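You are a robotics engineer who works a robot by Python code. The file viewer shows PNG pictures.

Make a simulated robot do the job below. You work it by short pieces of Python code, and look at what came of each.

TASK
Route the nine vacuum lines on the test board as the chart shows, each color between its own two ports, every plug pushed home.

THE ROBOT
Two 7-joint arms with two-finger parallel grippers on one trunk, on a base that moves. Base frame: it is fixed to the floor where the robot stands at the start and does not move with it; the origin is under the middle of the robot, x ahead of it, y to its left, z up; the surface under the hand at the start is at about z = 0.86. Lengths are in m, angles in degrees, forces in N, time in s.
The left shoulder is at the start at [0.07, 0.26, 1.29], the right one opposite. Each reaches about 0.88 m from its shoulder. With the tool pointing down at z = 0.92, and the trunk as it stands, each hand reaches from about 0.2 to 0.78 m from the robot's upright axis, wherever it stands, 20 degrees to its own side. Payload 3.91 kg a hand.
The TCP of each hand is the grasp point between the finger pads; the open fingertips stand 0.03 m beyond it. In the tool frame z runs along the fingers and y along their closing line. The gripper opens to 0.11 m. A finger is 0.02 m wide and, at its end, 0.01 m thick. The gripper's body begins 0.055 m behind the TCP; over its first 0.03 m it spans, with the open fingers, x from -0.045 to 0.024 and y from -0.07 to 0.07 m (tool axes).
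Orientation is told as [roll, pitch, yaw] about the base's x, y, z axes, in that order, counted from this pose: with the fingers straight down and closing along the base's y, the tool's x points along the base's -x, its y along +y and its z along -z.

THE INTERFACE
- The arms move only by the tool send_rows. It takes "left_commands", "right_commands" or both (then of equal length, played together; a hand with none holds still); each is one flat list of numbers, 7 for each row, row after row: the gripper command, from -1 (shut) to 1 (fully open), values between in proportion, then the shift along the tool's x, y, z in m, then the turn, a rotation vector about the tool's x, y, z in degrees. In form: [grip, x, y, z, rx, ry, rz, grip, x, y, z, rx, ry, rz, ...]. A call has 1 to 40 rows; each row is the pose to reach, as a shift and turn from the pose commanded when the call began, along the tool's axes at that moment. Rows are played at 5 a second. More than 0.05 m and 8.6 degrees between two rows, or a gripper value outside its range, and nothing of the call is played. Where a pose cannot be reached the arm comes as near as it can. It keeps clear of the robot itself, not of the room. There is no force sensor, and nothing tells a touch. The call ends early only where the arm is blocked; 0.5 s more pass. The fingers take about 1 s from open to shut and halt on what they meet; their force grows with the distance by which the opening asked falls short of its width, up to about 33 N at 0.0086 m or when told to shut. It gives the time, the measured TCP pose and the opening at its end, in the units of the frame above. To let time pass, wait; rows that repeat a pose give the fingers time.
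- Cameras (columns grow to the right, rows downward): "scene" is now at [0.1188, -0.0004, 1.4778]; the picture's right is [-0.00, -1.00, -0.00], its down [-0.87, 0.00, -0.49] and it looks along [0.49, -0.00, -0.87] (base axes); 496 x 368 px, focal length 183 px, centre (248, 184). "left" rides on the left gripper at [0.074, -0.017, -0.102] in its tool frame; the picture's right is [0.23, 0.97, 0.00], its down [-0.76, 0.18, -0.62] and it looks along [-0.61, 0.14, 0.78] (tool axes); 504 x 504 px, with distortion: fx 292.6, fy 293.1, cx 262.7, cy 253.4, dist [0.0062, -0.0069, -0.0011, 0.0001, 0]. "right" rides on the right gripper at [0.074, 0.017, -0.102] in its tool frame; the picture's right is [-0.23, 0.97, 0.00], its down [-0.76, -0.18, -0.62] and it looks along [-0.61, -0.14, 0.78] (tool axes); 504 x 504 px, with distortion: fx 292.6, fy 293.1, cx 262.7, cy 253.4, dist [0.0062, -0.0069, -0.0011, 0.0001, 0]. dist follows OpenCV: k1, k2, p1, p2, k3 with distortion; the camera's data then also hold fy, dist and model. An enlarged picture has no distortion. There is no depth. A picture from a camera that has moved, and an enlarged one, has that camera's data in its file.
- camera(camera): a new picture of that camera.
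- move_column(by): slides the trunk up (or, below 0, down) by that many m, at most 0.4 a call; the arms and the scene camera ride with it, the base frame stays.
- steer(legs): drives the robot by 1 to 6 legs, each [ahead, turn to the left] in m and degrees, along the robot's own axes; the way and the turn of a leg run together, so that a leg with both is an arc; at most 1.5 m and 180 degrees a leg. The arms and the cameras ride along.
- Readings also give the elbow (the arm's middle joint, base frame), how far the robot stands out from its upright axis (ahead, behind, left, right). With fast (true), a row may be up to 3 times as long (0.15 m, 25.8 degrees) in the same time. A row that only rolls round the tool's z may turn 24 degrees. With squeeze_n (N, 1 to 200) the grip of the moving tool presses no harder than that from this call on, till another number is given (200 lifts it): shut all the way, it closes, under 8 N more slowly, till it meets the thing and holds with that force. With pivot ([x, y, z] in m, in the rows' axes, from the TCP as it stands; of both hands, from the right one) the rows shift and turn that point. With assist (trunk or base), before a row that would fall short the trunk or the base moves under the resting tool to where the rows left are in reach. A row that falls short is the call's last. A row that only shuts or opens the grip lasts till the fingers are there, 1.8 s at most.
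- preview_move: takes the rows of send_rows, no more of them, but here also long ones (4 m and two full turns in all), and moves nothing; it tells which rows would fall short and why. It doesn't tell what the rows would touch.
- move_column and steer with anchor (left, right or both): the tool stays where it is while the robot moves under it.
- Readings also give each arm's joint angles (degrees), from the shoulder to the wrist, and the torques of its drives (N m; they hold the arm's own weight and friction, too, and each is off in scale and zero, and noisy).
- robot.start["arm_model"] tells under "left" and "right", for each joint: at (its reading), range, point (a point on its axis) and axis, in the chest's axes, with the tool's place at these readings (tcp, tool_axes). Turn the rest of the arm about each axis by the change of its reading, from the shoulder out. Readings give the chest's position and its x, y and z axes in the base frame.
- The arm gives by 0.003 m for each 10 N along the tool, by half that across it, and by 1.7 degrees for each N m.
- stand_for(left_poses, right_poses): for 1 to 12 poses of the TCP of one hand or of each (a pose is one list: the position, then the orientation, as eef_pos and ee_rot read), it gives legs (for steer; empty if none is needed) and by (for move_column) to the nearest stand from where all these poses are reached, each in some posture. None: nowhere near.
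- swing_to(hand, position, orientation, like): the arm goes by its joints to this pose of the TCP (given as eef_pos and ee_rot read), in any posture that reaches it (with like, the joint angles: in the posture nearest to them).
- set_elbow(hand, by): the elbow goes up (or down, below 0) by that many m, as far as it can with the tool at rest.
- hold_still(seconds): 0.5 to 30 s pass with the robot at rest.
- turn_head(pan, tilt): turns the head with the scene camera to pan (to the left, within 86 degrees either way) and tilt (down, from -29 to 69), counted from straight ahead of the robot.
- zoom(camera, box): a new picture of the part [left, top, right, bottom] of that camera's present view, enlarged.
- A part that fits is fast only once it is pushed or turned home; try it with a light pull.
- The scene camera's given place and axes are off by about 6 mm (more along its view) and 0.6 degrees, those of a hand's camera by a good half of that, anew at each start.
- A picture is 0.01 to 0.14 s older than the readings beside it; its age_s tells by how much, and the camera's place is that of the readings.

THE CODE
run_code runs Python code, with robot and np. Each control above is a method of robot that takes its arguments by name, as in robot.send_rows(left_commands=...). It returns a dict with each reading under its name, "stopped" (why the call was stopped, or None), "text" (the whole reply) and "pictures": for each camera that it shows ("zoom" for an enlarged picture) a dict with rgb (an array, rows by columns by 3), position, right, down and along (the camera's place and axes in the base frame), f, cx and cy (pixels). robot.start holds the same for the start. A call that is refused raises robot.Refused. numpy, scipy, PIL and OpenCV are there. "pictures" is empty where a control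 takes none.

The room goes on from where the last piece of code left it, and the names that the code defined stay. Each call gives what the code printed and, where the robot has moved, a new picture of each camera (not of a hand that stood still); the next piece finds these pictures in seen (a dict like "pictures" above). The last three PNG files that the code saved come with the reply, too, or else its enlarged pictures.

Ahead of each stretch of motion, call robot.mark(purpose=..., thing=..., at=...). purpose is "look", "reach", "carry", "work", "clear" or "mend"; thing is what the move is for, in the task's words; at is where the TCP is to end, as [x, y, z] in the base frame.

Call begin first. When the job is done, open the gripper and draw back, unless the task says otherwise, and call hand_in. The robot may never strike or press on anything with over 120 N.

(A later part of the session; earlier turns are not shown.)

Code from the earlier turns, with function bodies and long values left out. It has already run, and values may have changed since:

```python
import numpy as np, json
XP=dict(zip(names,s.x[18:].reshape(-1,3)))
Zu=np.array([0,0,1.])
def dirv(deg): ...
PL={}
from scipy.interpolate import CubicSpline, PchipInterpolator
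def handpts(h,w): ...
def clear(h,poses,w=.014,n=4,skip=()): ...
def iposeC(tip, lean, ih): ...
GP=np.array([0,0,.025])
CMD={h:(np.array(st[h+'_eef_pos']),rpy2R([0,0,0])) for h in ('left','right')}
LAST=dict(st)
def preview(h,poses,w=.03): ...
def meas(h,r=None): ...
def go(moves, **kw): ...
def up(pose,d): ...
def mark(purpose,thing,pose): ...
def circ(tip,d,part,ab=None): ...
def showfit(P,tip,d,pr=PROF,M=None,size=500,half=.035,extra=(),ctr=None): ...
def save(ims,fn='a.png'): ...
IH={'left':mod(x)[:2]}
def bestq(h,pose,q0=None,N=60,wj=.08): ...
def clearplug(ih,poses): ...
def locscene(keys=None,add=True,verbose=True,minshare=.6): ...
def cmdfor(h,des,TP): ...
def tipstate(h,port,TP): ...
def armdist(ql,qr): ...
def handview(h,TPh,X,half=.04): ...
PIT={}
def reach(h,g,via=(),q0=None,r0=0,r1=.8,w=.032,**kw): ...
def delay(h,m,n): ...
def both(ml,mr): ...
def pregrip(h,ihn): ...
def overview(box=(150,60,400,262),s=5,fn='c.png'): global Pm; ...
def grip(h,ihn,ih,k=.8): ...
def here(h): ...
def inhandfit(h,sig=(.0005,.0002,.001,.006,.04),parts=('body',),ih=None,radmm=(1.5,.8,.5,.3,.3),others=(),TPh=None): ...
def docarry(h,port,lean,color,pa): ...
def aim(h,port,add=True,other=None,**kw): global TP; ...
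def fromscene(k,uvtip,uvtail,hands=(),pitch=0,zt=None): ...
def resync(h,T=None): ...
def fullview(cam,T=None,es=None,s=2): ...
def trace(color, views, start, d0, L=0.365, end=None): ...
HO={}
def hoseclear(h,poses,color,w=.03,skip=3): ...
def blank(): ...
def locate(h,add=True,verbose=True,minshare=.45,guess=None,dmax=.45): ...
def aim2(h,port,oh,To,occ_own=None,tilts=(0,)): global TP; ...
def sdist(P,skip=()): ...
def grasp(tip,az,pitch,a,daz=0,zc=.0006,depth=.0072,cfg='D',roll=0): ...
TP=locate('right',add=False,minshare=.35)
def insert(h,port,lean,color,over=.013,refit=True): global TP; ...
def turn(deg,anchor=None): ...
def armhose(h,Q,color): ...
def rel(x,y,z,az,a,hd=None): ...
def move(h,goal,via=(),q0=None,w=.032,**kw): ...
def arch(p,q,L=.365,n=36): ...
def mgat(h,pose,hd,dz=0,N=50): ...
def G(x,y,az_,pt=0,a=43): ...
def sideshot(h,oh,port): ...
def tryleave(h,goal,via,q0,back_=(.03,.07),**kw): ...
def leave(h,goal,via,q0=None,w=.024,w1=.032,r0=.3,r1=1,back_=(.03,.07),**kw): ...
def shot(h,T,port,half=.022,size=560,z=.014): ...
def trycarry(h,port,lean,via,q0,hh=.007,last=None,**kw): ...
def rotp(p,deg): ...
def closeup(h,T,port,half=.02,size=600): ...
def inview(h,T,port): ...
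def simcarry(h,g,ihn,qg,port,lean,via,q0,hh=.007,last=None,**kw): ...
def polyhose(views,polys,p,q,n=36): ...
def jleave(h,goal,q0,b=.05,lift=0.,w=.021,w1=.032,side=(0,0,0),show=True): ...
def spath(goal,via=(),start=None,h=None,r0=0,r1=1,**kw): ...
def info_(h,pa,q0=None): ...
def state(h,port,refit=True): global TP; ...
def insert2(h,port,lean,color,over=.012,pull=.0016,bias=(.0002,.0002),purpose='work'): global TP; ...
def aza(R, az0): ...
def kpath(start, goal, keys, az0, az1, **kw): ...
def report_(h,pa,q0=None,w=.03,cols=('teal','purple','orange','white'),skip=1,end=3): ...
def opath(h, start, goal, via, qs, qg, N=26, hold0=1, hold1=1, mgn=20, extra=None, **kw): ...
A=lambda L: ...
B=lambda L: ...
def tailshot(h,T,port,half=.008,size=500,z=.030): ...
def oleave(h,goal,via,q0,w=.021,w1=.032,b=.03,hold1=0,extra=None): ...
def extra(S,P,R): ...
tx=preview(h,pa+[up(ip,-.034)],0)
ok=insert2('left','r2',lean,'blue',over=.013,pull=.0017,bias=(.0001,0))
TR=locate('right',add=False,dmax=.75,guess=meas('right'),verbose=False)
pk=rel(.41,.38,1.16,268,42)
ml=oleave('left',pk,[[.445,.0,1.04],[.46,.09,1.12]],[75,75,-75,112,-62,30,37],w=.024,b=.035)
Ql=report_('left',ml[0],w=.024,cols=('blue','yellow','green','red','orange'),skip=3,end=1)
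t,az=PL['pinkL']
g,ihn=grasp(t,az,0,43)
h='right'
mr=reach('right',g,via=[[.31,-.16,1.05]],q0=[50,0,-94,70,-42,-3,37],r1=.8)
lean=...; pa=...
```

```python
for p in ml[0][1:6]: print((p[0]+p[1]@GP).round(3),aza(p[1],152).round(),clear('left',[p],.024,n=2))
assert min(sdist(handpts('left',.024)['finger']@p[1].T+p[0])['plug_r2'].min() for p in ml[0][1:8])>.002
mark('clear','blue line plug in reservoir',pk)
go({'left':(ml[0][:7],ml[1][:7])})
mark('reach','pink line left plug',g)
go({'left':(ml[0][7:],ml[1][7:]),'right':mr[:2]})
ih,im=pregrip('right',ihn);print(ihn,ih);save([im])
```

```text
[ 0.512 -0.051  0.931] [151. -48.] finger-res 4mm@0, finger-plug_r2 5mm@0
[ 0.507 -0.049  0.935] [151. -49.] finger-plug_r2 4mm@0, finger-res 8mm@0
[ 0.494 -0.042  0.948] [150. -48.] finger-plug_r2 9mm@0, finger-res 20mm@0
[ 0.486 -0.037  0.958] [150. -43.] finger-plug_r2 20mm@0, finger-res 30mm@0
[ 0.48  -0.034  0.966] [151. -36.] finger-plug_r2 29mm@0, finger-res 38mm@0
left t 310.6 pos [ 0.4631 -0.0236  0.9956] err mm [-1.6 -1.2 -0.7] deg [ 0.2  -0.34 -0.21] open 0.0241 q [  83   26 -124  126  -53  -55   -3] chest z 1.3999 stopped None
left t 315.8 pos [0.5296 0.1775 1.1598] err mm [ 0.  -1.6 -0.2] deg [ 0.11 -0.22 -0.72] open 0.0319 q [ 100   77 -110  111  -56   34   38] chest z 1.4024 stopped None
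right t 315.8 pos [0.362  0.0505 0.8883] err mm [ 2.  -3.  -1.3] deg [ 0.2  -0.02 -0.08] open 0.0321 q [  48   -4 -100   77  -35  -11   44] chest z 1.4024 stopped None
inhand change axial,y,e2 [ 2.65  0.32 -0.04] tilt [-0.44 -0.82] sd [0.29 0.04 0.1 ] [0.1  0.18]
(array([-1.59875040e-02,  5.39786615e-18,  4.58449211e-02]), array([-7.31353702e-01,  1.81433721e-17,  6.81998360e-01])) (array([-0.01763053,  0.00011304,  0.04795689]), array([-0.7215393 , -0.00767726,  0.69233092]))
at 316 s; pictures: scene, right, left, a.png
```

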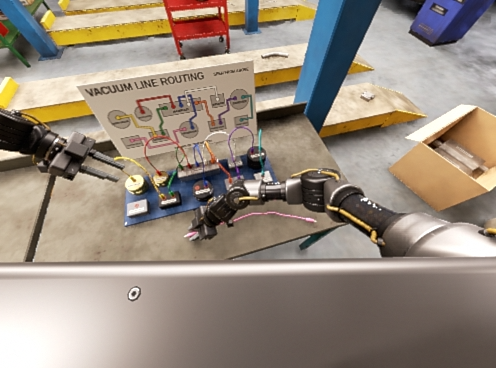

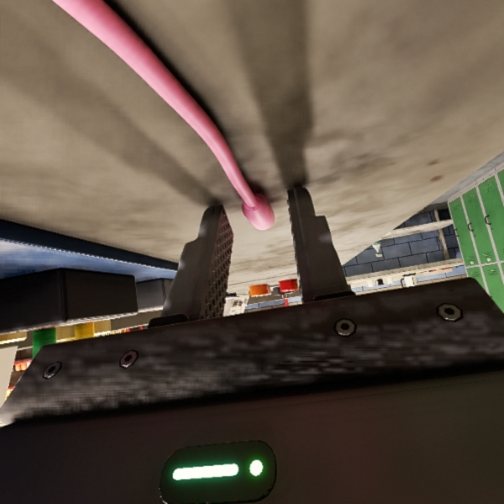

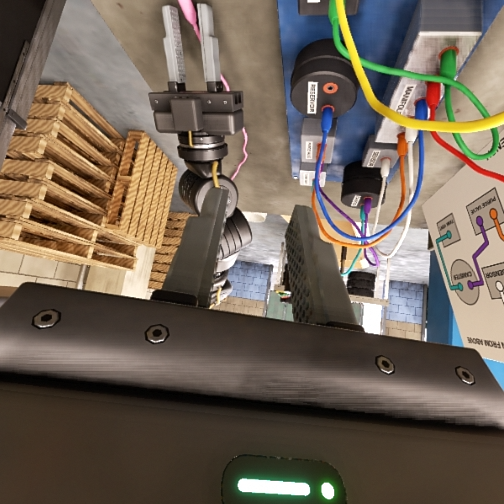

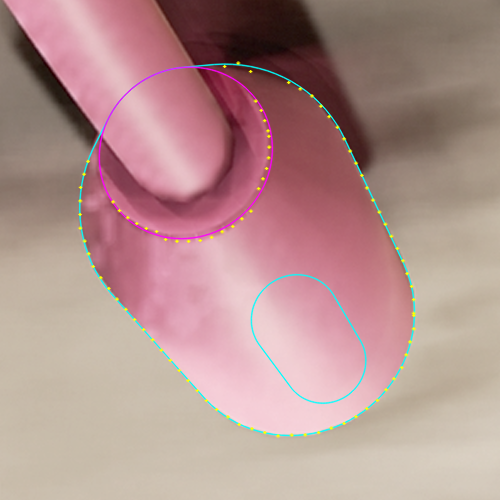

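```python
im=grip(h,ihn,ih,k=.7);save([im]);print(IH[h])
s0=here(h);lean=182;ax=IH[h][1]
ip=iposeC(XP['r1']+[0,0,.007],lean,IH[h]);f1=ip[0]+ip[1]@GP;q1,mg=bestq(h,ip,q0=[55,-8,-100,80,-25,-68,-68])
pa,Qo=opath(h,CMD[h],ip,[s0+[0,0,.045],[.43,.03,.985],f1+[0,0,.028]+.008*dirv(lean)],LAST[h+'_joint angles'],q1,N=22,mgn=16)
Q=report_(h,pa,w=.014,cols=('blue','orange','green','yellow'));tx=preview(h,pa+[up(ip,-.034)],0);print(tx,clearplug(IH[h],pa),clear(h,[up(ip,-.0192)]),min(armdist(np.array(LAST['left_joint angles']),q) for q in Q))
```

```text
shift mm [ 0.   1.9 -0. ]
right t 316.6 pos [0.3624 0.0504 0.8884] err mm [ 2.4 -5.  -1.2] deg [-0.01 -0.07 -0.05] open 0.0122 q [  48   -4 -100   77  -35  -11   44] chest z 1.4024 stopped None
inhand change axial,y,e2 [0.05 0.25 0.49] tilt [0.   0.59] sd [0.25 0.05 0.07] [0.15 0.16]
(array([-0.01726581,  0.0002545 ,  0.04654033]), array([-7.28601230e-01,  5.37614435e-05,  6.84938132e-01]))
opath cost 8.7 min margin 15.0 end q [ 47.  -8. -95.  82.  -6. -71. -97.]
(22, 11, 20, 8, 0.0, [56, -11, -103, 80, -27, -68, -66]) {'blue': 14, 'orange': 56, 'green': 73, 'yellow': 112} arm 98 finger-plug_r2 24mm@15, finger-res 51mm@15
every row is in reach [6, 25, 50, 63, 73, 82, 90, 93, 89, 85, 81, 75, 66, 58, 48, 41, 39, 35, 28, 25, 13, 6] finger-res 4mm@0, finger-plug_r2 9mm@0, finger-board 51mm@0, body-res 55mm@0 0.12622171107667907
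at 317 s; pictures: scene, right, a.png
```

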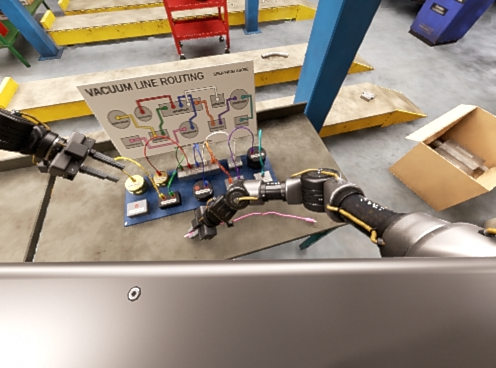

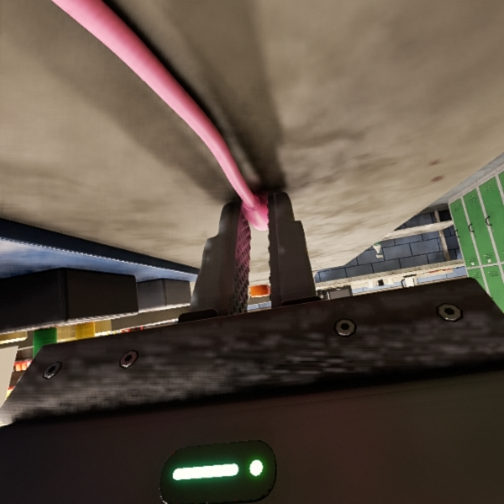

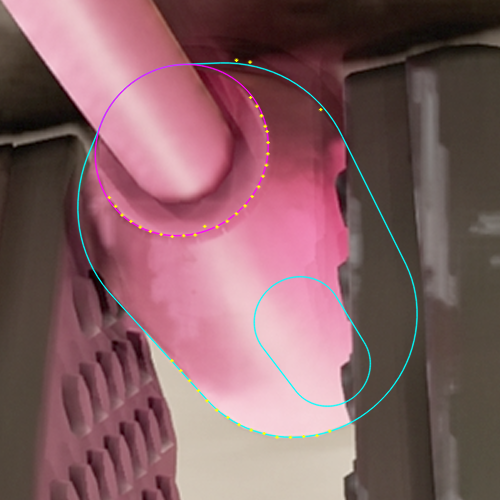

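```python
assert tx.startswith('every')
docarry('right','r1',lean,'pink',pa)
aim('right','r1',other='left');overview((80,90,390,266),4)
```

```text
right t 321.3 pos [ 0.4987 -0.0177  0.9653] err mm [ 0.5 -2.2 -2.4] deg [-0.42  0.15 -0.43] open 0.0122 q [  67  -18 -115   78  -41  -61  -37] chest z 1.4019 stopped None
locate right true-cmd mm [-1.16 -1.79 -3.15] deg [-0.1   0.04 -0.18] m3(0.68,0.1) m4(0.68,0.2) s2(0.65,0.6) r2(0.62,0.6)
inhand change axial,y,e2 [ 0.02 -0.    0.12] tilt [-0.2  -0.36] sd [0.15 0.04 0.06] [0.16 0.15]
tip-port mm [-1.14 -1.84  3.82] axis tilt deg [0.32 0.11]
at 322 s; pictures: scene, right, a.png, c.png
```

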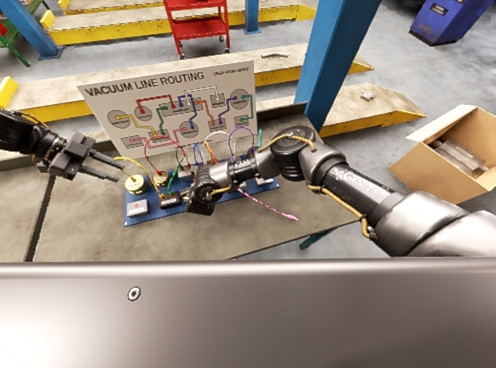

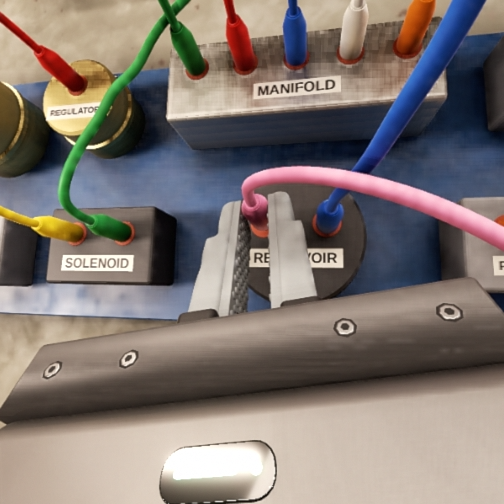

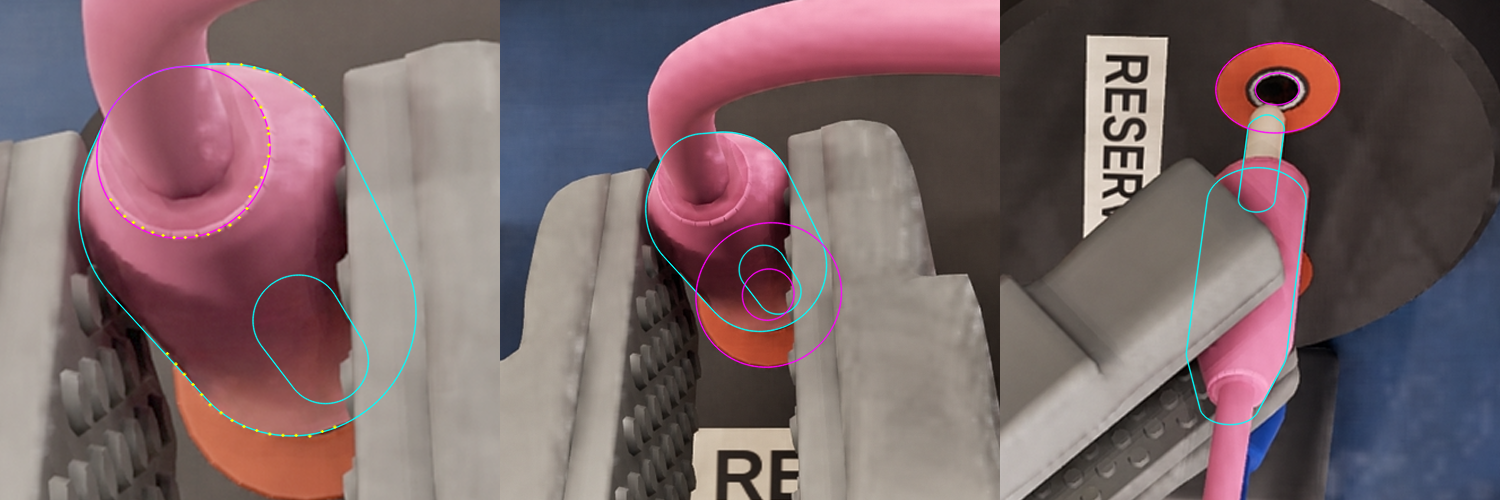

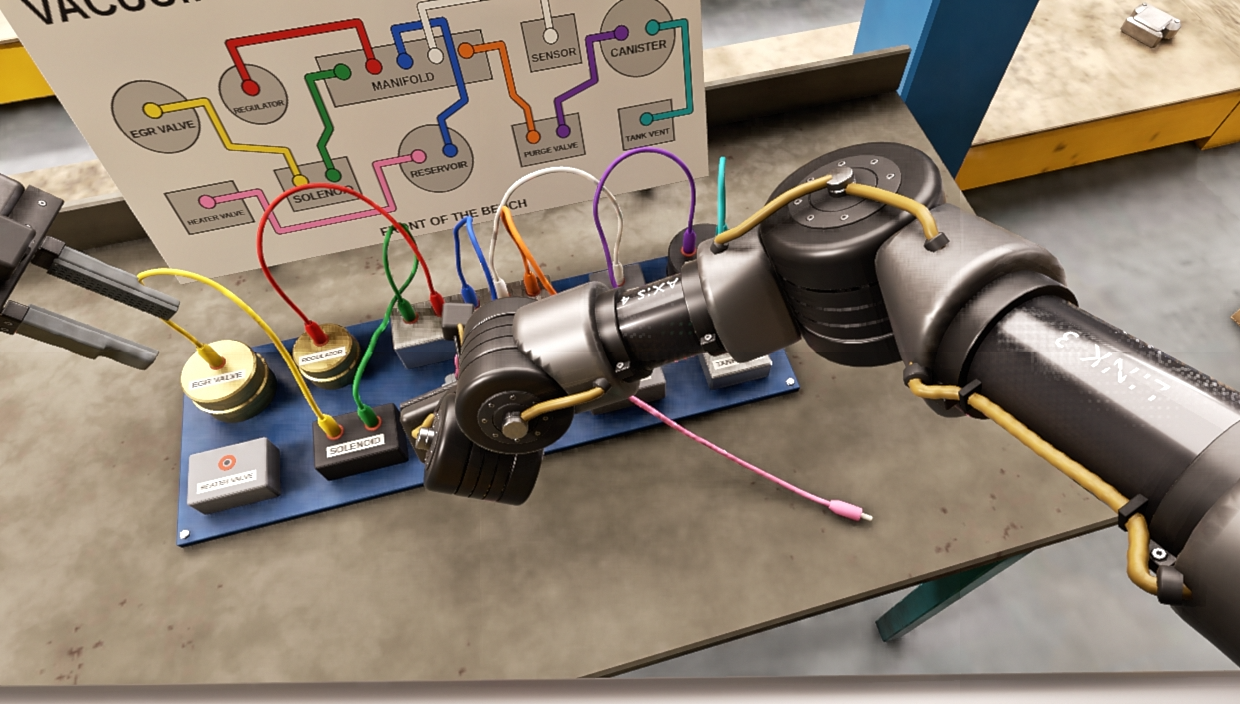

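```python
TL=locate('left',add=False,dmax=.75,guess=meas('left'))
IH[h]=(IH[h][0]+.0023*IH[h][1],IH[h][1]);ih,im=inhandfit(h);IH[h]=ih;tipstate(h,'r1',TP)
t_,d_=TP[0]+TP[1]@ih[0],TP[1]@ih[1]
save([im,showfit(handview('left',TL,XP['r1']+[0,0,.02]),t_,d_,extra=[circ(XP['r1'],Zu,[(0,.00845)])])])
```

```text
locate left true-cmd mm [ 0.05 -1.66 -0.92] deg [-0.05 -0.07  0.09] m1(0.69,0.5) sen(0.69,0.5) c1(0.67,0.2) r1(0.90,0.4) p1(0.53,0.1)
inhand change axial,y,e2 [-0.02 -0.31 -0.72] tilt [-0.15  0.96] sd [0.14 0.03 0.05] [0.12 0.11]
tip-port mm [-0.87 -1.45  1.54] axis tilt deg [-0.65  0.23]
at 322 s; pictures: a.png
```

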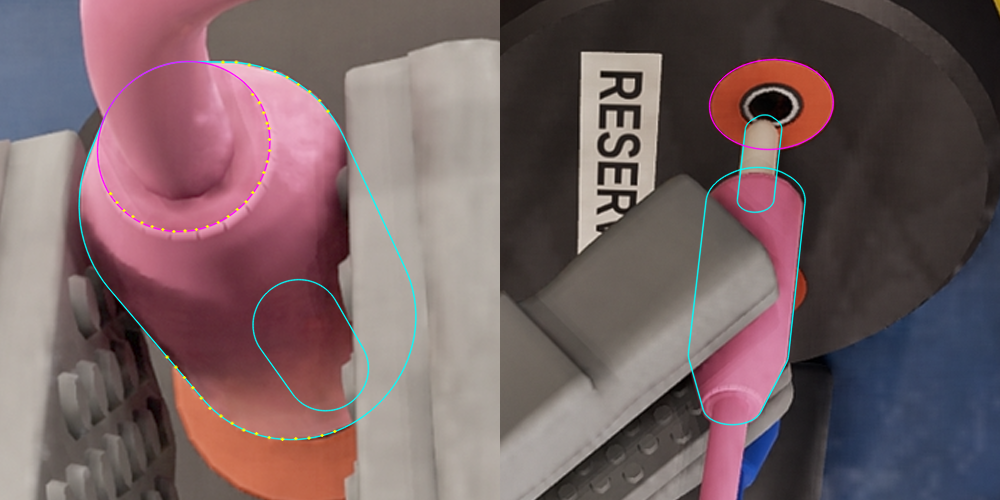

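```python
aim2(h,'r1','left',TL)
```

```text
locate right true-cmd mm [-1.16 -1.79 -3.12] deg [-0.13  0.07 -0.17] m1(0.62,0.5) m3(0.68,0.1) m4(0.68,0.1) s2(0.64,0.5) r2(0.61,0.6)
change [-0.74  0.06  0.19] [0.2 0.1] [0.07 0.05 0.03 3.15 2.01] [45, 75, 50]
tip-port mm [-1.1  -1.66  2.3 ] axis tilt deg [-0.73 -0.04]
at 322 s; pictures: a.png
```

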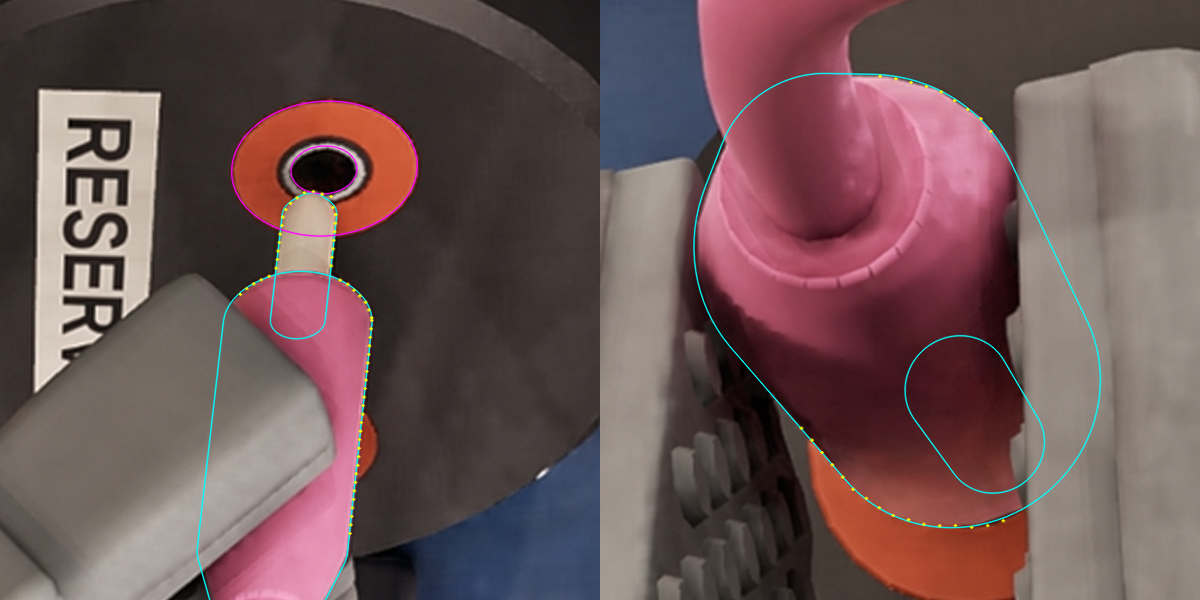

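```python
c_=cmdfor(h,iposeC(XP['r1']+[.0001,.0001,.002],lean,IH[h]),TP)
mark('work','push pink plug home in reservoir',up(c_,-.0142))
go({h:([c_],0.)})
TP=locate(h,add=False,guess=meas(h));tt=tipstate(h,'r1',TP)
if np.hypot(tt[0],tt[1])<.0012:
    ok=insert2(h,'r1',lean,'pink',over=.013,pull=.0017,bias=(.0001,.0001));print(ok)
    TL=locate('left',add=False,dmax=.75,guess=meas('left'),verbose=False)
    save([closeup('left',TL,p,size=500) for p in ('r1','m3','m5')])
```

```text
right t 323.0 pos [ 0.4986 -0.0153  0.9641] err mm [-0.2 -1.4 -3. ] deg [-0.1   0.2  -0.05] open 0.0122 q [  66  -17 -115   79  -39  -61  -40] chest z 1.4014 stopped None
locate right true-cmd mm [-1.17 -1.98 -2.87] deg [ 0.01 -0.03 -0.03] reg(0.58,0.1) m1(0.68,0.2) m2(0.67,0.2) m3(0.68,0.2) m4(0.67,0.0) m5(0.67,0.3) s1(0.68,0.1) s2(0.68,0.1) r2(0.62,0.1)
tip-port mm [ 0.01 -0.01  2.21] axis tilt deg [-0.11  0.05]
right t 324.6 pos [ 0.4974 -0.0161  0.9482] err mm [-1.4 -2.4  8.6] deg [-0.16 -1.9  -0.27] open 0.0122 q [  63  -16 -117   77  -28  -63  -49] chest z 1.4029 stopped None
locate right true-cmd mm [-2.5  -1.9   9.29] deg [ 0.01 -0.02 -0.04] reg(0.60,0.1) m1(0.67,0.1) m2(0.68,0.2) m3(0.68,0.2) m4(0.67,0.1) s1(0.68,0.1) s2(0.67,0.1) r2(0.64,0.2)
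inhand change axial,y,e2 [0.05 0.02 0.02] tilt [-0.03 -0.08] sd [0.15 0.04 0.05] [0.13 0.12]
tip-port mm [  0.46   0.03 -12.23] axis tilt deg [ 2.17 -0.04]
force [ 1.3 -1.6 23.7]
right t 325.5 pos [ 0.4989 -0.0149  0.9484] err mm [ 0.1 -1.2 -5.9] deg [-0.38  0.19 -0.01] open 0.0122 q [  63  -15 -114   77  -32  -63  -49] chest z 1.4013 stopped None
locate right true-cmd mm [-1.24 -1.86 -4.44] deg [ 0.06 -0.15  0.04] reg(0.64,0.3) m1(0.67,0.3) m2(0.69,0.1) m3(0.68,0.1) m4(0.69,0.1) m5(0.51,0.3) s1(0.65,0.2) s2(0.68,0.3) r2(0.61,0.2)
inhand change axial,y,e2 [ 0.04 -0.01 -0.  ] tilt [-0.01  0.  ] sd [0.15 0.04 0.05] [0.13 0.13]
tip-port mm [  0.15   0.09 -12.13] axis tilt deg [ 0.2  -0.19]
force [-1.8 -1.9 -3.2]
bottom -12.23 after pull -12.13
True
at 326 s; pictures: scene, right, a.png
```

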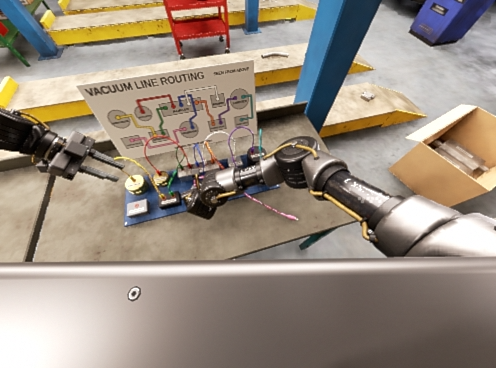

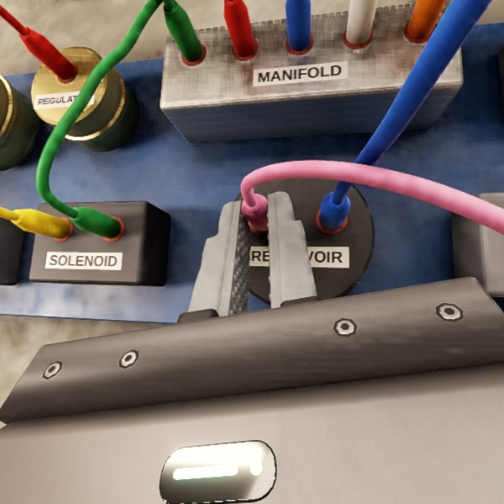

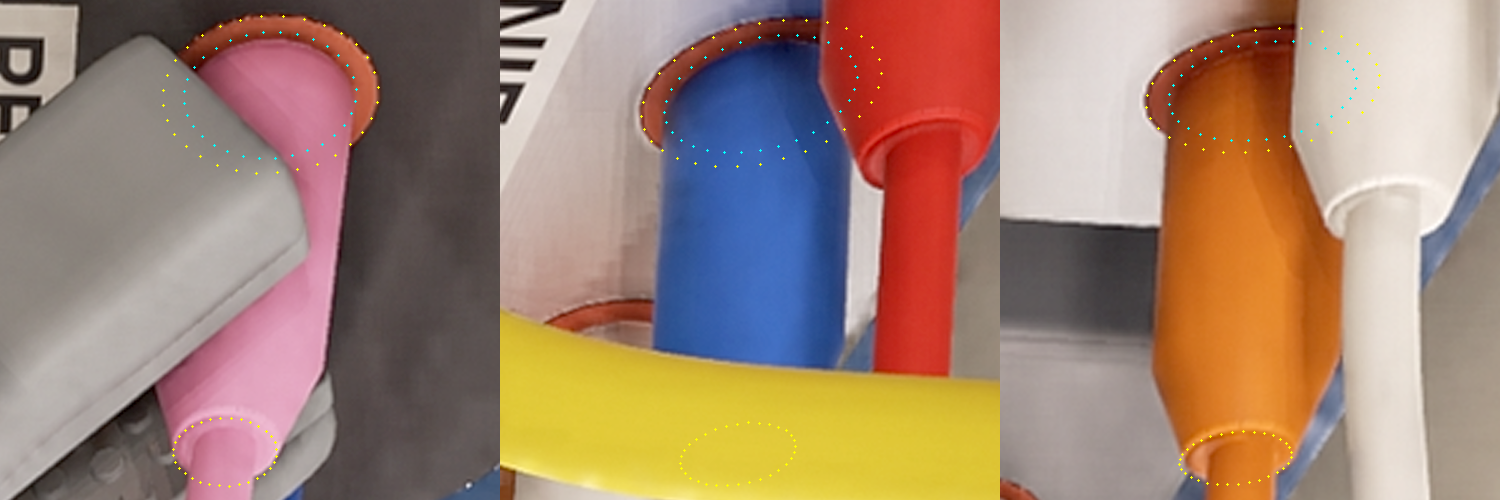

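```python
overview((80,90,390,266),4)
ims=fromscene('pinkR',(873,518),(830,505),pitch=-5);save(ims)
t,az=PL['pinkR'];pt=PIT['pinkR'];d=dirv(az)*np.cos(np.radians(pt))+Zu*np.sin(np.radians(pt))
HO['pink']=PchipInterpolator(np.linspace(0,1,7),np.array([XP['r1']+[0,0,.034],XP['r1']+[-.003,-.015,.075],[.485,-.075,.995],[.435,-.135,.955],[.375,-.20,.905],[.32,-.26,.875],t-.046*d]))(np.linspace(0,1,46))
for a in (42+pt,46+pt):
  for roll in (0,8):
    g,ihn=grasp(t,az,pt,a,roll=roll);q,mg=bestq('left',g,q0=[55,0,-100,70,-40,-10,40],N=30);print(round(a),roll,None if q is None else q.round(),round(mg),clear('left',[g],.032,n=3),hoseclear('left',[g],'pink',.032))
pk=rel(.42,-.33,1.16,82,42)
mr=oleave('right',pk,[[.435,-.04,1.05],[.36,-.17,1.12]],[65,75,-70,120,-53,21,55],b=.04,w=.022)
Qr=report_('right',mr[0],w=.022,cols=('teal','orange','blue','pink'),skip=3,end=1);print(preview('right',mr[0]))
for p in mr[0][1:7]: print((p[0]+p[1]@GP).round(3),aza(p[1],182).round(),clear('right',[p],.022,n=3),hoseclear('right',[p],'pink',.022))
```

```text
plug tip [ 0.2399 -0.3412  0.866 ] az -133.2 pitch -4.5 sd [2.0000e-04 3.0000e-04 1.5126e+00 3.5022e+00]
37 0 [ 51.  -5. -93.  67. -46.  -8.  39.] 18 finger-table 1mm@0, cam-table 52mm@0, body-table 60mm@0 {'finger': 15, 'body': 45, 'cam': 16, 'wrist': 67}
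37 8 [ 51.  -3. -97.  74. -39. -14.  36.] 20 finger-table -3mm@0, cam-table 51mm@0, body-table 52mm@0 {'finger': 15, 'body': 45, 'cam': 19, 'wrist': 68}
41 0 [ 52.  -4. -95.  68. -42.  -3.  38.] 19 finger-table 1mm@0, cam-table 42mm@0, body-table 55mm@0 {'finger': 15, 'body': 40, 'cam': 10, 'wrist': 54}
41 8 [ 52.  -1. -99.  74. -34.  -9.  36.] 22 finger-table -3mm@0, cam-table 41mm@0, body-table 47mm@0 {'finger': 15, 'body': 40, 'cam': 12, 'wrist': 55}
opath cost 36.7 min margin 10.0 end q [ 62.  76. -63. 119. -59.  21.  54.]
(29, 9, 0, 8, 0.0, [73, 77, -77, 120, -55, 21, 55]) {'teal': 119, 'orange': 70, 'blue': 26, 'pink': 18} arm 101 finger-plug_r1 11mm@0, finger-plug_r2 14mm@0
every row is in reach
[ 0.517 -0.013  0.935] [182. -48.] finger-plug_r1 2mm@0, finger-plug_r2 8mm@0, finger-res 8mm@0 {'finger': 16, 'body': 12, 'cam': 78, 'wrist': 74}
[ 0.512 -0.013  0.94 ] [182. -48.] finger-plug_r1 2mm@0, finger-plug_r2 12mm@0, finger-res 12mm@0 {'finger': 17, 'body': 18, 'cam': 83, 'wrist': 81}
[ 0.497 -0.014  0.952] [182. -48.] finger-plug_r1 11mm@0, finger-plug_r2 14mm@0, finger-res 25mm@0 {'finger': 18, 'body': 37, 'cam': 99, 'wrist': 99}
[ 0.481 -0.015  0.971] [183. -47.] finger-plug_r2 30mm@0, finger-plug_r1 33mm@0, finger-res 42mm@0 {'finger': 25, 'body': 54, 'cam': 114, 'wrist': 116}
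[ 0.468 -0.019  0.992] [184. -47.] finger-plug_r2 50mm@0, finger-plug_r1 56mm@0, finger-res 61mm@0 {'finger': 23, 'body': 69, 'cam': 129, 'wrist': 131}
[ 0.458 -0.025  1.013] [185. -47.] finger-plug_r2 69mm@0, finger-plug_r1 77mm@0, finger-res 80mm@0 {'finger': 31, 'body': 82, 'cam': 144, 'wrist': 145}
at 326 s; pictures: scene, c.png, a.png
```

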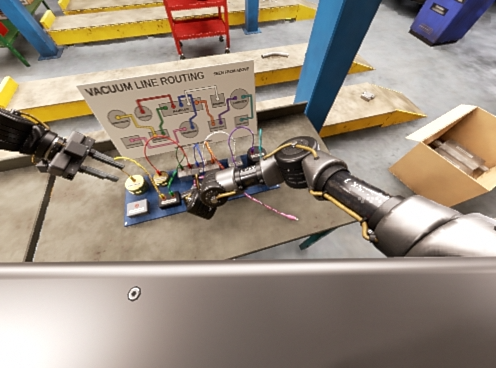

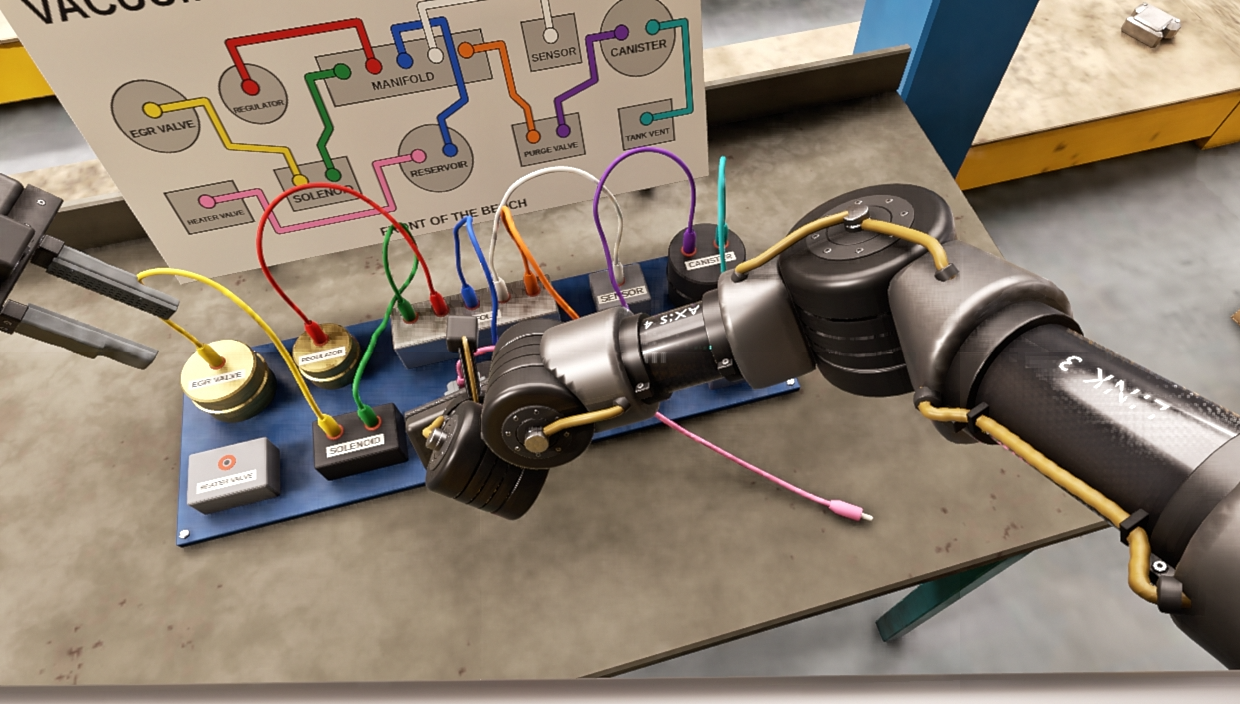

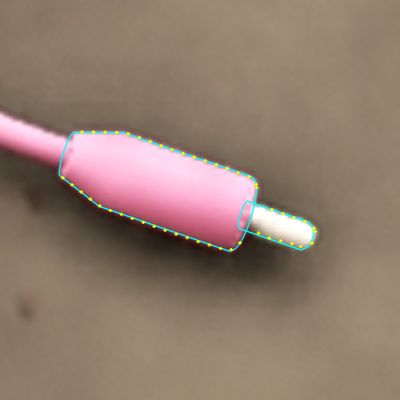

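```python
mark('clear','pink line plug in reservoir',pk);go({'right':mr})
TR=locate('right',add=False,dmax=.75);TL=locate('left',add=False,dmax=.75,guess=meas('left'),verbose=False)
overview((80,90,390,266),4)
save([closeup('left',TL,p,size=500) for p in ('r1','r2')],'b.png')
```

```text
right t 332.1 pos [ 0.2475 -0.4751  1.1576] err mm [-1.  -2.3 -2.4] deg [-0.25  0.16 -0.08] open 0.0311 q [ 106   76 -118  120  -43   23   57] chest z 1.3989 stopped None
no ports seen
at 332 s; pictures: scene, right, c.png, b.png
```

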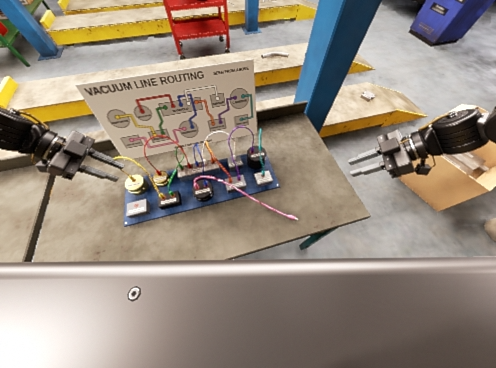

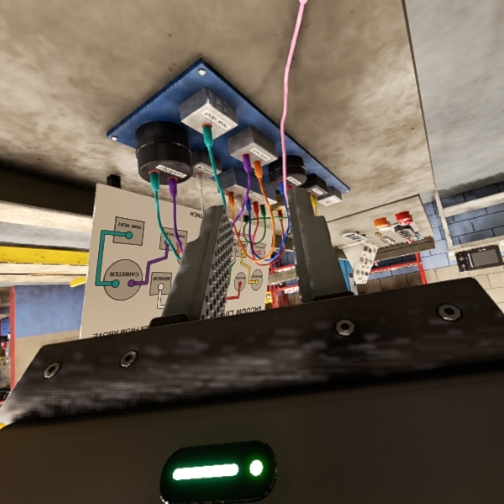

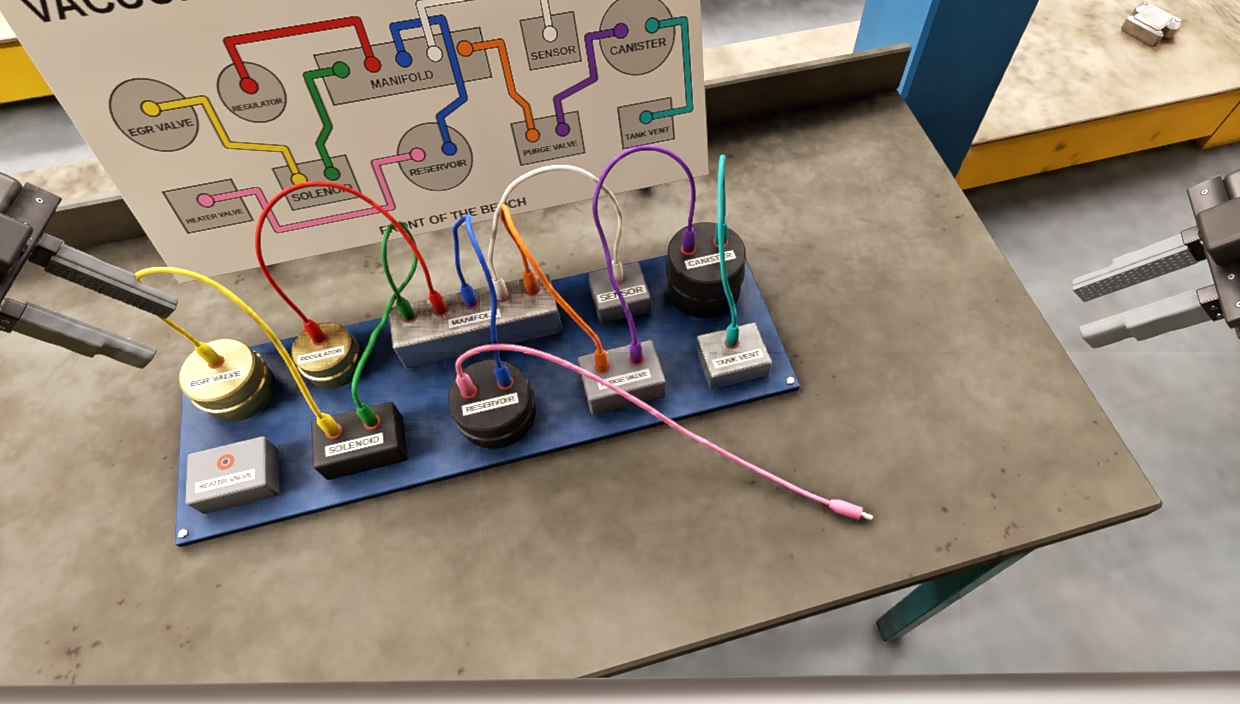

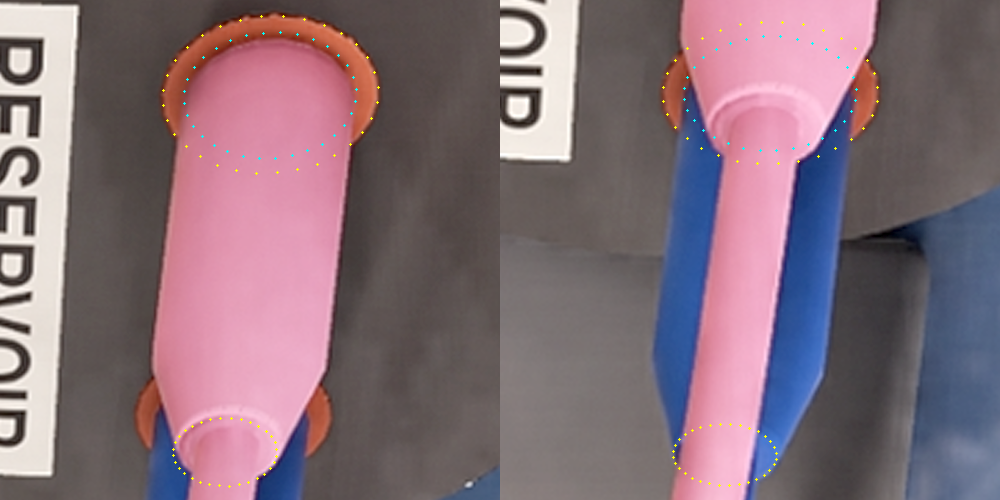

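```python
ims=fromscene('pinkR',(873,517),(830,504),hands=[('left',TL)],pitch=-5);save(ims)
t,az=PL['pinkR'];pt=PIT['pinkR'];d=dirv(az)*np.cos(np.radians(pt))+Zu*np.sin(np.radians(pt))
es=locscene(add=False,verbose=False);resync('right');TR=locate('right',add=False,dmax=.75,guess=meas('right'))
V=[fullview('scene',es=es),fullview('left',TL)]
HO['pink']=trace('pink',V,XP['r1']+[0,0,.034],Zu,L=.47,end=t-.046*d);print(HO['pink'][::4].round(3))
h='left';g,ihn=grasp(t,az,pt,42+pt)
m=reach(h,g,via=[[.38,-.03,1.10],[.275,-.24,1.02]],q0=[52,-4,-95,68,-42,-3,38],r1=.85)
report_(h,m[0],w=.032,cols=('pink','yellow','blue','orange'));print(min(armdist(q,np.array(LAST['right_joint angles'])) for q in m[2]))
for lean in (140,150,160,171,185):
    ip=iposeC(XP['heat']-[0,0,.012],lean,ihn);q,mg=bestq(h,ip,q0=[50,60,-90,110,-20,-50,-70]);print(lean,q.round(),round(mg),clear(h,[ip],.024,n=2),min(hoseclear(h,[ip],'yellow',.024).values()))
```

```text
plug tip [ 0.2394 -0.3411  0.8665] mid z-ZP mm -0.1 az -135.0 pitch -1.0 sd [0.1  0.17 0.15] [0.3 0.5]
resync right [-0.8 -2.6 -1.6]
locate right true-cmd mm [-0.07  1.25 -0.31] deg [ 0.05 -0.01  0.12] m4(0.69,0.1) m5(0.71,0.2) sen(0.69,0.2) c1(0.68,0.1) c2(0.68,0.1) r1(0.51,0.1) p1(0.71,0.1) p2(0.65,0.1) tank(0.68,0.4)
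trace pink cost 16.2
[[ 0.52  -0.015  0.95 ]
 [ 0.517 -0.027  0.988]
 [ 0.499 -0.054  1.01 ]
 [ 0.481 -0.087  0.999]
 [ 0.466 -0.117  0.977]
 [ 0.445 -0.143  0.957]
 [ 0.421 -0.167  0.935]
 [ 0.401 -0.19   0.91 ]
 [ 0.378 -0.217  0.894]
 [ 0.35  -0.242  0.88 ]
 [ 0.321 -0.267  0.87 ]
 [ 0.289 -0.291  0.868]]
reach left 23 margin 18 [ 53.  -5. -97.  67. -42.  -1.  39.] every row is in reach
  follow left: n 23, max err 0.0000, min margin 10@7, max step 8, end [ 53  -5 -97  67 -42  -1  38] elbow [0.42 0.03 1.17]
  finger-table 51mm@19, cam-purge 93mm@19, cam-table 93mm@19, body-tank 101mm@19 | finger-table 1mm@0, cam-table 43mm@0, body-table 56mm@0, cam-board 70mm@0
(23, 10, 7, 8, 0.0, [53, -5, -97, 67, -42, -1, 38]) {'pink': 18, 'yellow': 82, 'blue': 105, 'orange': 91} arm 69 finger-table 51mm@16, cam-purge 93mm@16
0.1420250461655243
140 [  24.   77.  -90.  111.   24.  -19. -114.] 33 finger-heat 3mm@0, finger-board 36mm@0 98
150 [  22.   75.  -90.  114.   31.  -30. -113.] 30 finger-heat 3mm@0, finger-board 36mm@0 96
160 [  20.   71.  -90.  116.   38.  -42. -113.] 28 finger-heat 3mm@0, finger-board 36mm@0 90
171 [  19.   66.  -89.  118.   49.  -53. -117.] 26 finger-heat 3mm@0, finger-board 36mm@0 76
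185 [  -6.   49.  -51.  118.   61.  -61. -145.] 23 finger-heat 3mm@0, finger-board 36mm@0 59
at 332 s; pictures: scene, a.png
```

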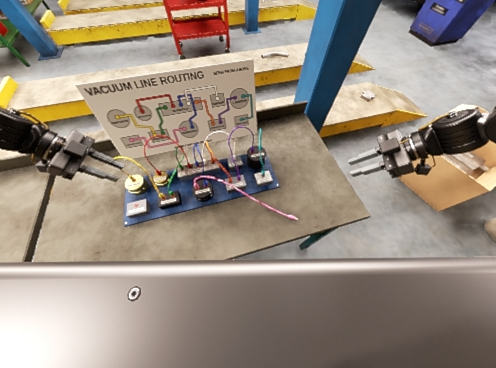

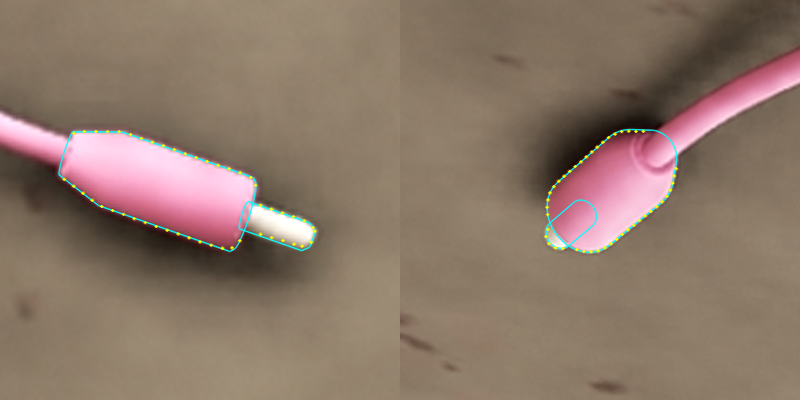

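```python
lean=150;ip=iposeC(XP['heat']+[0,0,.007],lean,ihn);f1=ip[0]+ip[1]@GP;s0=g[0]+g[1]@GP;q1,mg=bestq(h,ip,q0=[30,72,-90,112,10,-30,-100]);ax=ihn[1]
def extra(S,P,R):
    d=R@ax;want=-np.sin(np.radians(np.interp(S,[0,.1,.5,.9,1],[0,3,50,85,90])));return np.c_[(d[:,2]-want)*5]
for via in ([[.285,-.19,1.0],[.32,-.01,1.03],[.39,.16,1.02]],[[.29,-.19,1.0],[.34,-.02,1.04],[.41,.15,1.03]]):
    pa,Qo=opath(h,g,ip,[s0+[0,0,.045]]+via+[f1+[0,0,.03]+.02*dirv(175)],m[2][-1],q1,N=30,extra=extra,mgn=18)
    Q=report_(h,pa,m[2][-1],w=.014,cols=('yellow','blue','green'))
    for p,q in zip(pa[::3],Q[::3]):
        tl=p[0]+p[1]@(ihn[0]-.044*ax);dd=p[1]@ax;print('  ',tl.round(3),'az',np.degrees(np.arctan2(dd[1],dd[0])).round()%360,'pitch',np.degrees(np.arcsin(np.clip(dd[2],-1,1))).round(),'to r1',np.linalg.norm(tl-XP['r1']-[0,0,.034]).round(2),q.round(),(p[0]-.2*p[1][:,2]).round(2))
```

```text
opath cost 17.8 min margin 17.0 end q [  47.   75. -121.  117.   38.  -33. -111.]
(33, 18, 26, 11, 0.0, [14, 77, -79, 117, 27, -32, -113]) {'yellow': 91, 'blue': 81, 'green': 132} arm 84 finger-heat 61mm@26, finger-table 61mm@0
   [ 0.27  -0.31   0.874] az 225.0 pitch -1.0 to r1 0.39 [ 53.  -4. -95.  68. -44.  -2.  39.] [ 0.36 -0.22  1.05]
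   [ 0.274 -0.305  0.93 ] az 217.0 pitch -3.0 to r1 0.38 [ 58.  -1. -93.  81. -47.  -8.  36.] [ 0.36 -0.21  1.11]
   [ 0.285 -0.27   0.964] az 201.0 pitch -9.0 to r1 0.35 [ 63.   5. -95.  95. -48. -11.  21.] [ 0.36 -0.17  1.14]
   [ 0.297 -0.223  0.991] az 186.0 pitch -17.0 to r1 0.31 [ 65.  13. -96. 107. -47. -12.   3.] [ 0.37 -0.12  1.16]
   [ 0.307 -0.172  1.012] az 174.0 pitch -26.0 to r1 0.27 [ 65.  24. -95. 116. -45. -11. -22.] [ 0.39 -0.05  1.17]
   [ 0.316 -0.104  1.03 ] az 167.0 pitch -35.0 to r1 0.24 [ 61.  39. -92. 123. -40.  -4. -52.] [0.41 0.03 1.17]
   [ 0.334 -0.009  1.043] az 175.0 pitch -45.0 to r1 0.21 [ 50.  60. -88. 126. -31.  10. -86.] [0.43 0.15 1.14]
   [0.365 0.097 1.042] az 198.0 pitch -55.0 to r1 0.21 [  34.   79.  -86.  126.  -12.   18. -108.] [0.41 0.29 1.13]
   [0.41  0.173 1.034] az 222.0 pitch -67.0 to r1 0.23 [  20.   89.  -87.  126.   13.   11. -115.] [0.38 0.36 1.13]
   [0.475 0.214 1.014] az 240.0 pitch -79.0 to r1 0.24 [  15.   89.  -86.  126.   26.   -9. -115.] [0.37 0.36 1.13]
   [0.54  0.232 0.976] az 241.0 pitch -89.0 to r1 0.25 [  15.   80.  -81.  122.   29.  -32. -114.] [0.39 0.32 1.11]
opath cost 17.2 min margin 17.0 end q [  48.   75. -121.  117.   38.  -34. -111.]
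(32, 18, 25, 12, 0.0, [15, 77, -81, 117, 27, -32, -113]) {'yellow': 91, 'blue': 75, 'green': 132} arm 84 finger-table 62mm@0, finger-heat 62mm@25
   [ 0.27  -0.31   0.874] az 225.0 pitch -1.0 to r1 0.39 [ 53.  -4. -95.  68. -44.  -2.  39.] [ 0.36 -0.22  1.05]
   [ 0.275 -0.304  0.932] az 217.0 pitch -4.0 to r1 0.38 [ 58.  -1. -94.  82. -47.  -9.  36.] [ 0.36 -0.21  1.11]
   [ 0.287 -0.268  0.964] az 201.0 pitch -10.0 to r1 0.34 [ 63.   5. -95.  95. -48. -12.  21.] [ 0.36 -0.17  1.14]
   [ 0.301 -0.218  0.992] az 186.0 pitch -18.0 to r1 0.3 [ 66.  14. -96. 108. -48. -13.   2.] [ 0.37 -0.11  1.17]
   [ 0.315 -0.165  1.016] az 173.0 pitch -27.0 to r1 0.26 [ 66.  26. -95. 117. -45. -11. -23.] [ 0.4  -0.05  1.18]
   [ 0.333 -0.094  1.041] az 168.0 pitch -37.0 to r1 0.22 [ 62.  42. -92. 124. -40.  -3. -54.] [0.43 0.05 1.18]
   [0.361 0.003 1.053] az 180.0 pitch -48.0 to r1 0.19 [ 51.  63. -88. 126. -29.  11. -87.] [0.45 0.17 1.15]
   [0.396 0.108 1.05 ] az 206.0 pitch -58.0 to r1 0.2 [  34.   82.  -86.  126.   -7.   16. -107.] [0.42 0.3  1.14]
   [0.442 0.179 1.039] az 231.0 pitch -70.0 to r1 0.23 [  21.   90.  -88.  126.   16.    6. -113.] [0.39 0.36 1.14]
   [0.5   0.221 1.008] az 247.0 pitch -82.0 to r1 0.24 [  16.   87.  -86.  126.   27.  -17. -114.] [0.38 0.35 1.13]
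   [0.55  0.231 0.959] az 244.0 pitch -90.0 to r1 0.25 [  16.   78.  -81.  119.   28.  -32. -113.] [0.4  0.32 1.09]
at 332 s; pictures: none, as the robot has not moved
```

```python
mark('reach','pink line free plug',g);go({h:m[:2]})
ih,im=pregrip(h,ihn);print(ihn,ih);save([im])
```

```text
left t 337.0 pos [ 0.2686 -0.3095  0.889 ] err mm [-0.7  1.7 -1.1] deg [ 0.15 -0.26 -0.47] open 0.0316 q [  62   -7 -115   69  -28    6   52] chest z 1.4032 stopped None
inhand change axial,y,e2 [0.73 2.21 0.06] tilt [0.04 0.95] sd [0.24 0.03 0.08] [0.08 0.15]
(array([-1.64274510e-02, -2.04442252e-18,  4.55444523e-02]), array([-7.43144825e-01, -5.33639013e-17,  6.69130606e-01])) (array([-0.01730869,  0.00223158,  0.04565578]), array([-7.54168276e-01,  7.44525992e-04,  6.56680788e-01]))
at 337 s; pictures: scene, left, a.png
```

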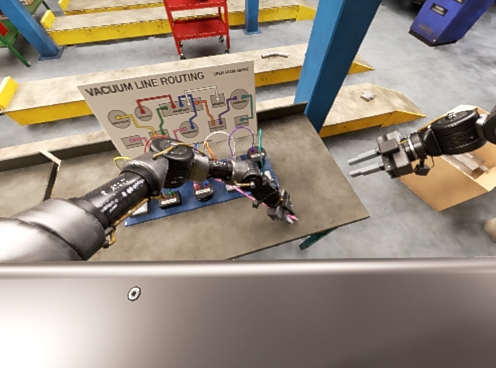

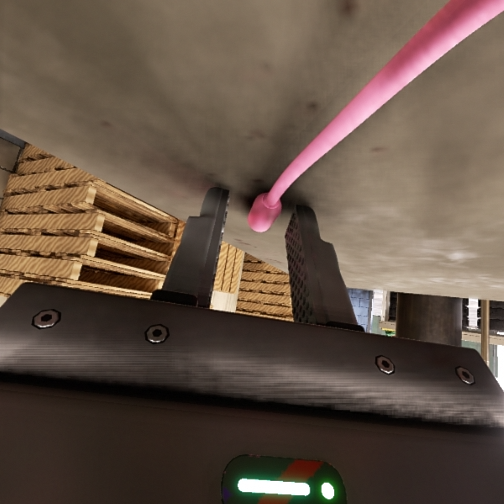

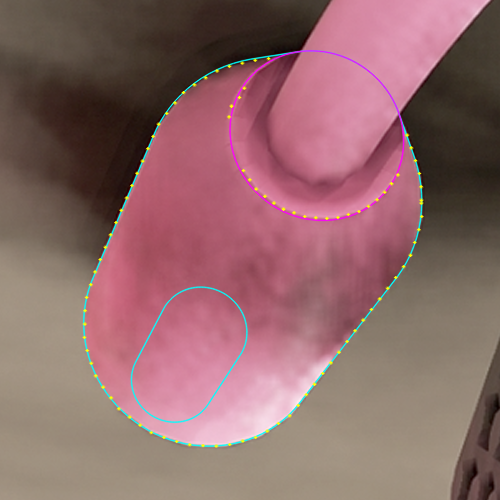

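```python
im=grip(h,ihn,ih);save([im]);print(IH[h])
s0=here(h);ax=IH[h][1];ip=iposeC(XP['heat']+[0,0,.008],lean,IH[h]);f1=ip[0]+ip[1]@GP;q1,mg=bestq(h,ip,q0=[25,75,-90,115,25,-30,-110])
pa,Qo=opath(h,CMD[h],ip,[s0+[0,0,.045],[.285,-.19,1.0],[.32,-.01,1.03],[.39,.16,1.02],f1+[0,0,.03]+.02*dirv(175)],LAST[h+'_joint angles'],q1,N=30,extra=extra,mgn=18)
Q=report_(h,pa,w=.014,cols=('yellow','blue','green'));tx=preview(h,pa+[up(ip,-.035)],0);print(tx,clearplug(IH[h],pa),clear(h,[up(ip,-.0202)]))
```

```text
shift mm [ 0.8 -1.7  0. ]
left t 337.8 pos [ 0.2692 -0.3099  0.8884] err mm [-0.9  3.  -1.7] deg [ 0.15 -0.26 -0.47] open 0.0122 q [  62   -7 -115   68  -28    6   52] chest z 1.403 stopped None
inhand change axial,y,e2 [ 0.11 -0.08  0.48] tilt [0.45 0.07] sd [0.24 0.04 0.09] [0.15 0.17]
(array([-0.01740016,  0.00013801,  0.04508678]), array([-0.75496326,  0.00790278,  0.65571946]))
opath cost 18.7 min margin 16.0 end q [  49.   74. -125.  116.   42.  -33. -112.]
(33, 16, 0, 11, 0.0, [14, 76, -80, 117, 29, -31, -115]) {'yellow': 91, 'blue': 84, 'green': 132} arm 93 finger-table 61mm@0, finger-heat 62mm@26
every row is in reach [6, 26, 48, 62, 72, 82, 91, 99, 107, 114, 120, 125, 129, 133, 138, 142, 146, 148, 149, 148, 146, 143, 140, 137, 133, 121, 100, 79, 62, 47, 30, 13, 7] finger-heat 3mm@0, finger-board 36mm@0, finger-table 45mm@0, finger-egr 49mm@0
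at 338 s; pictures: scene, left, a.png
```

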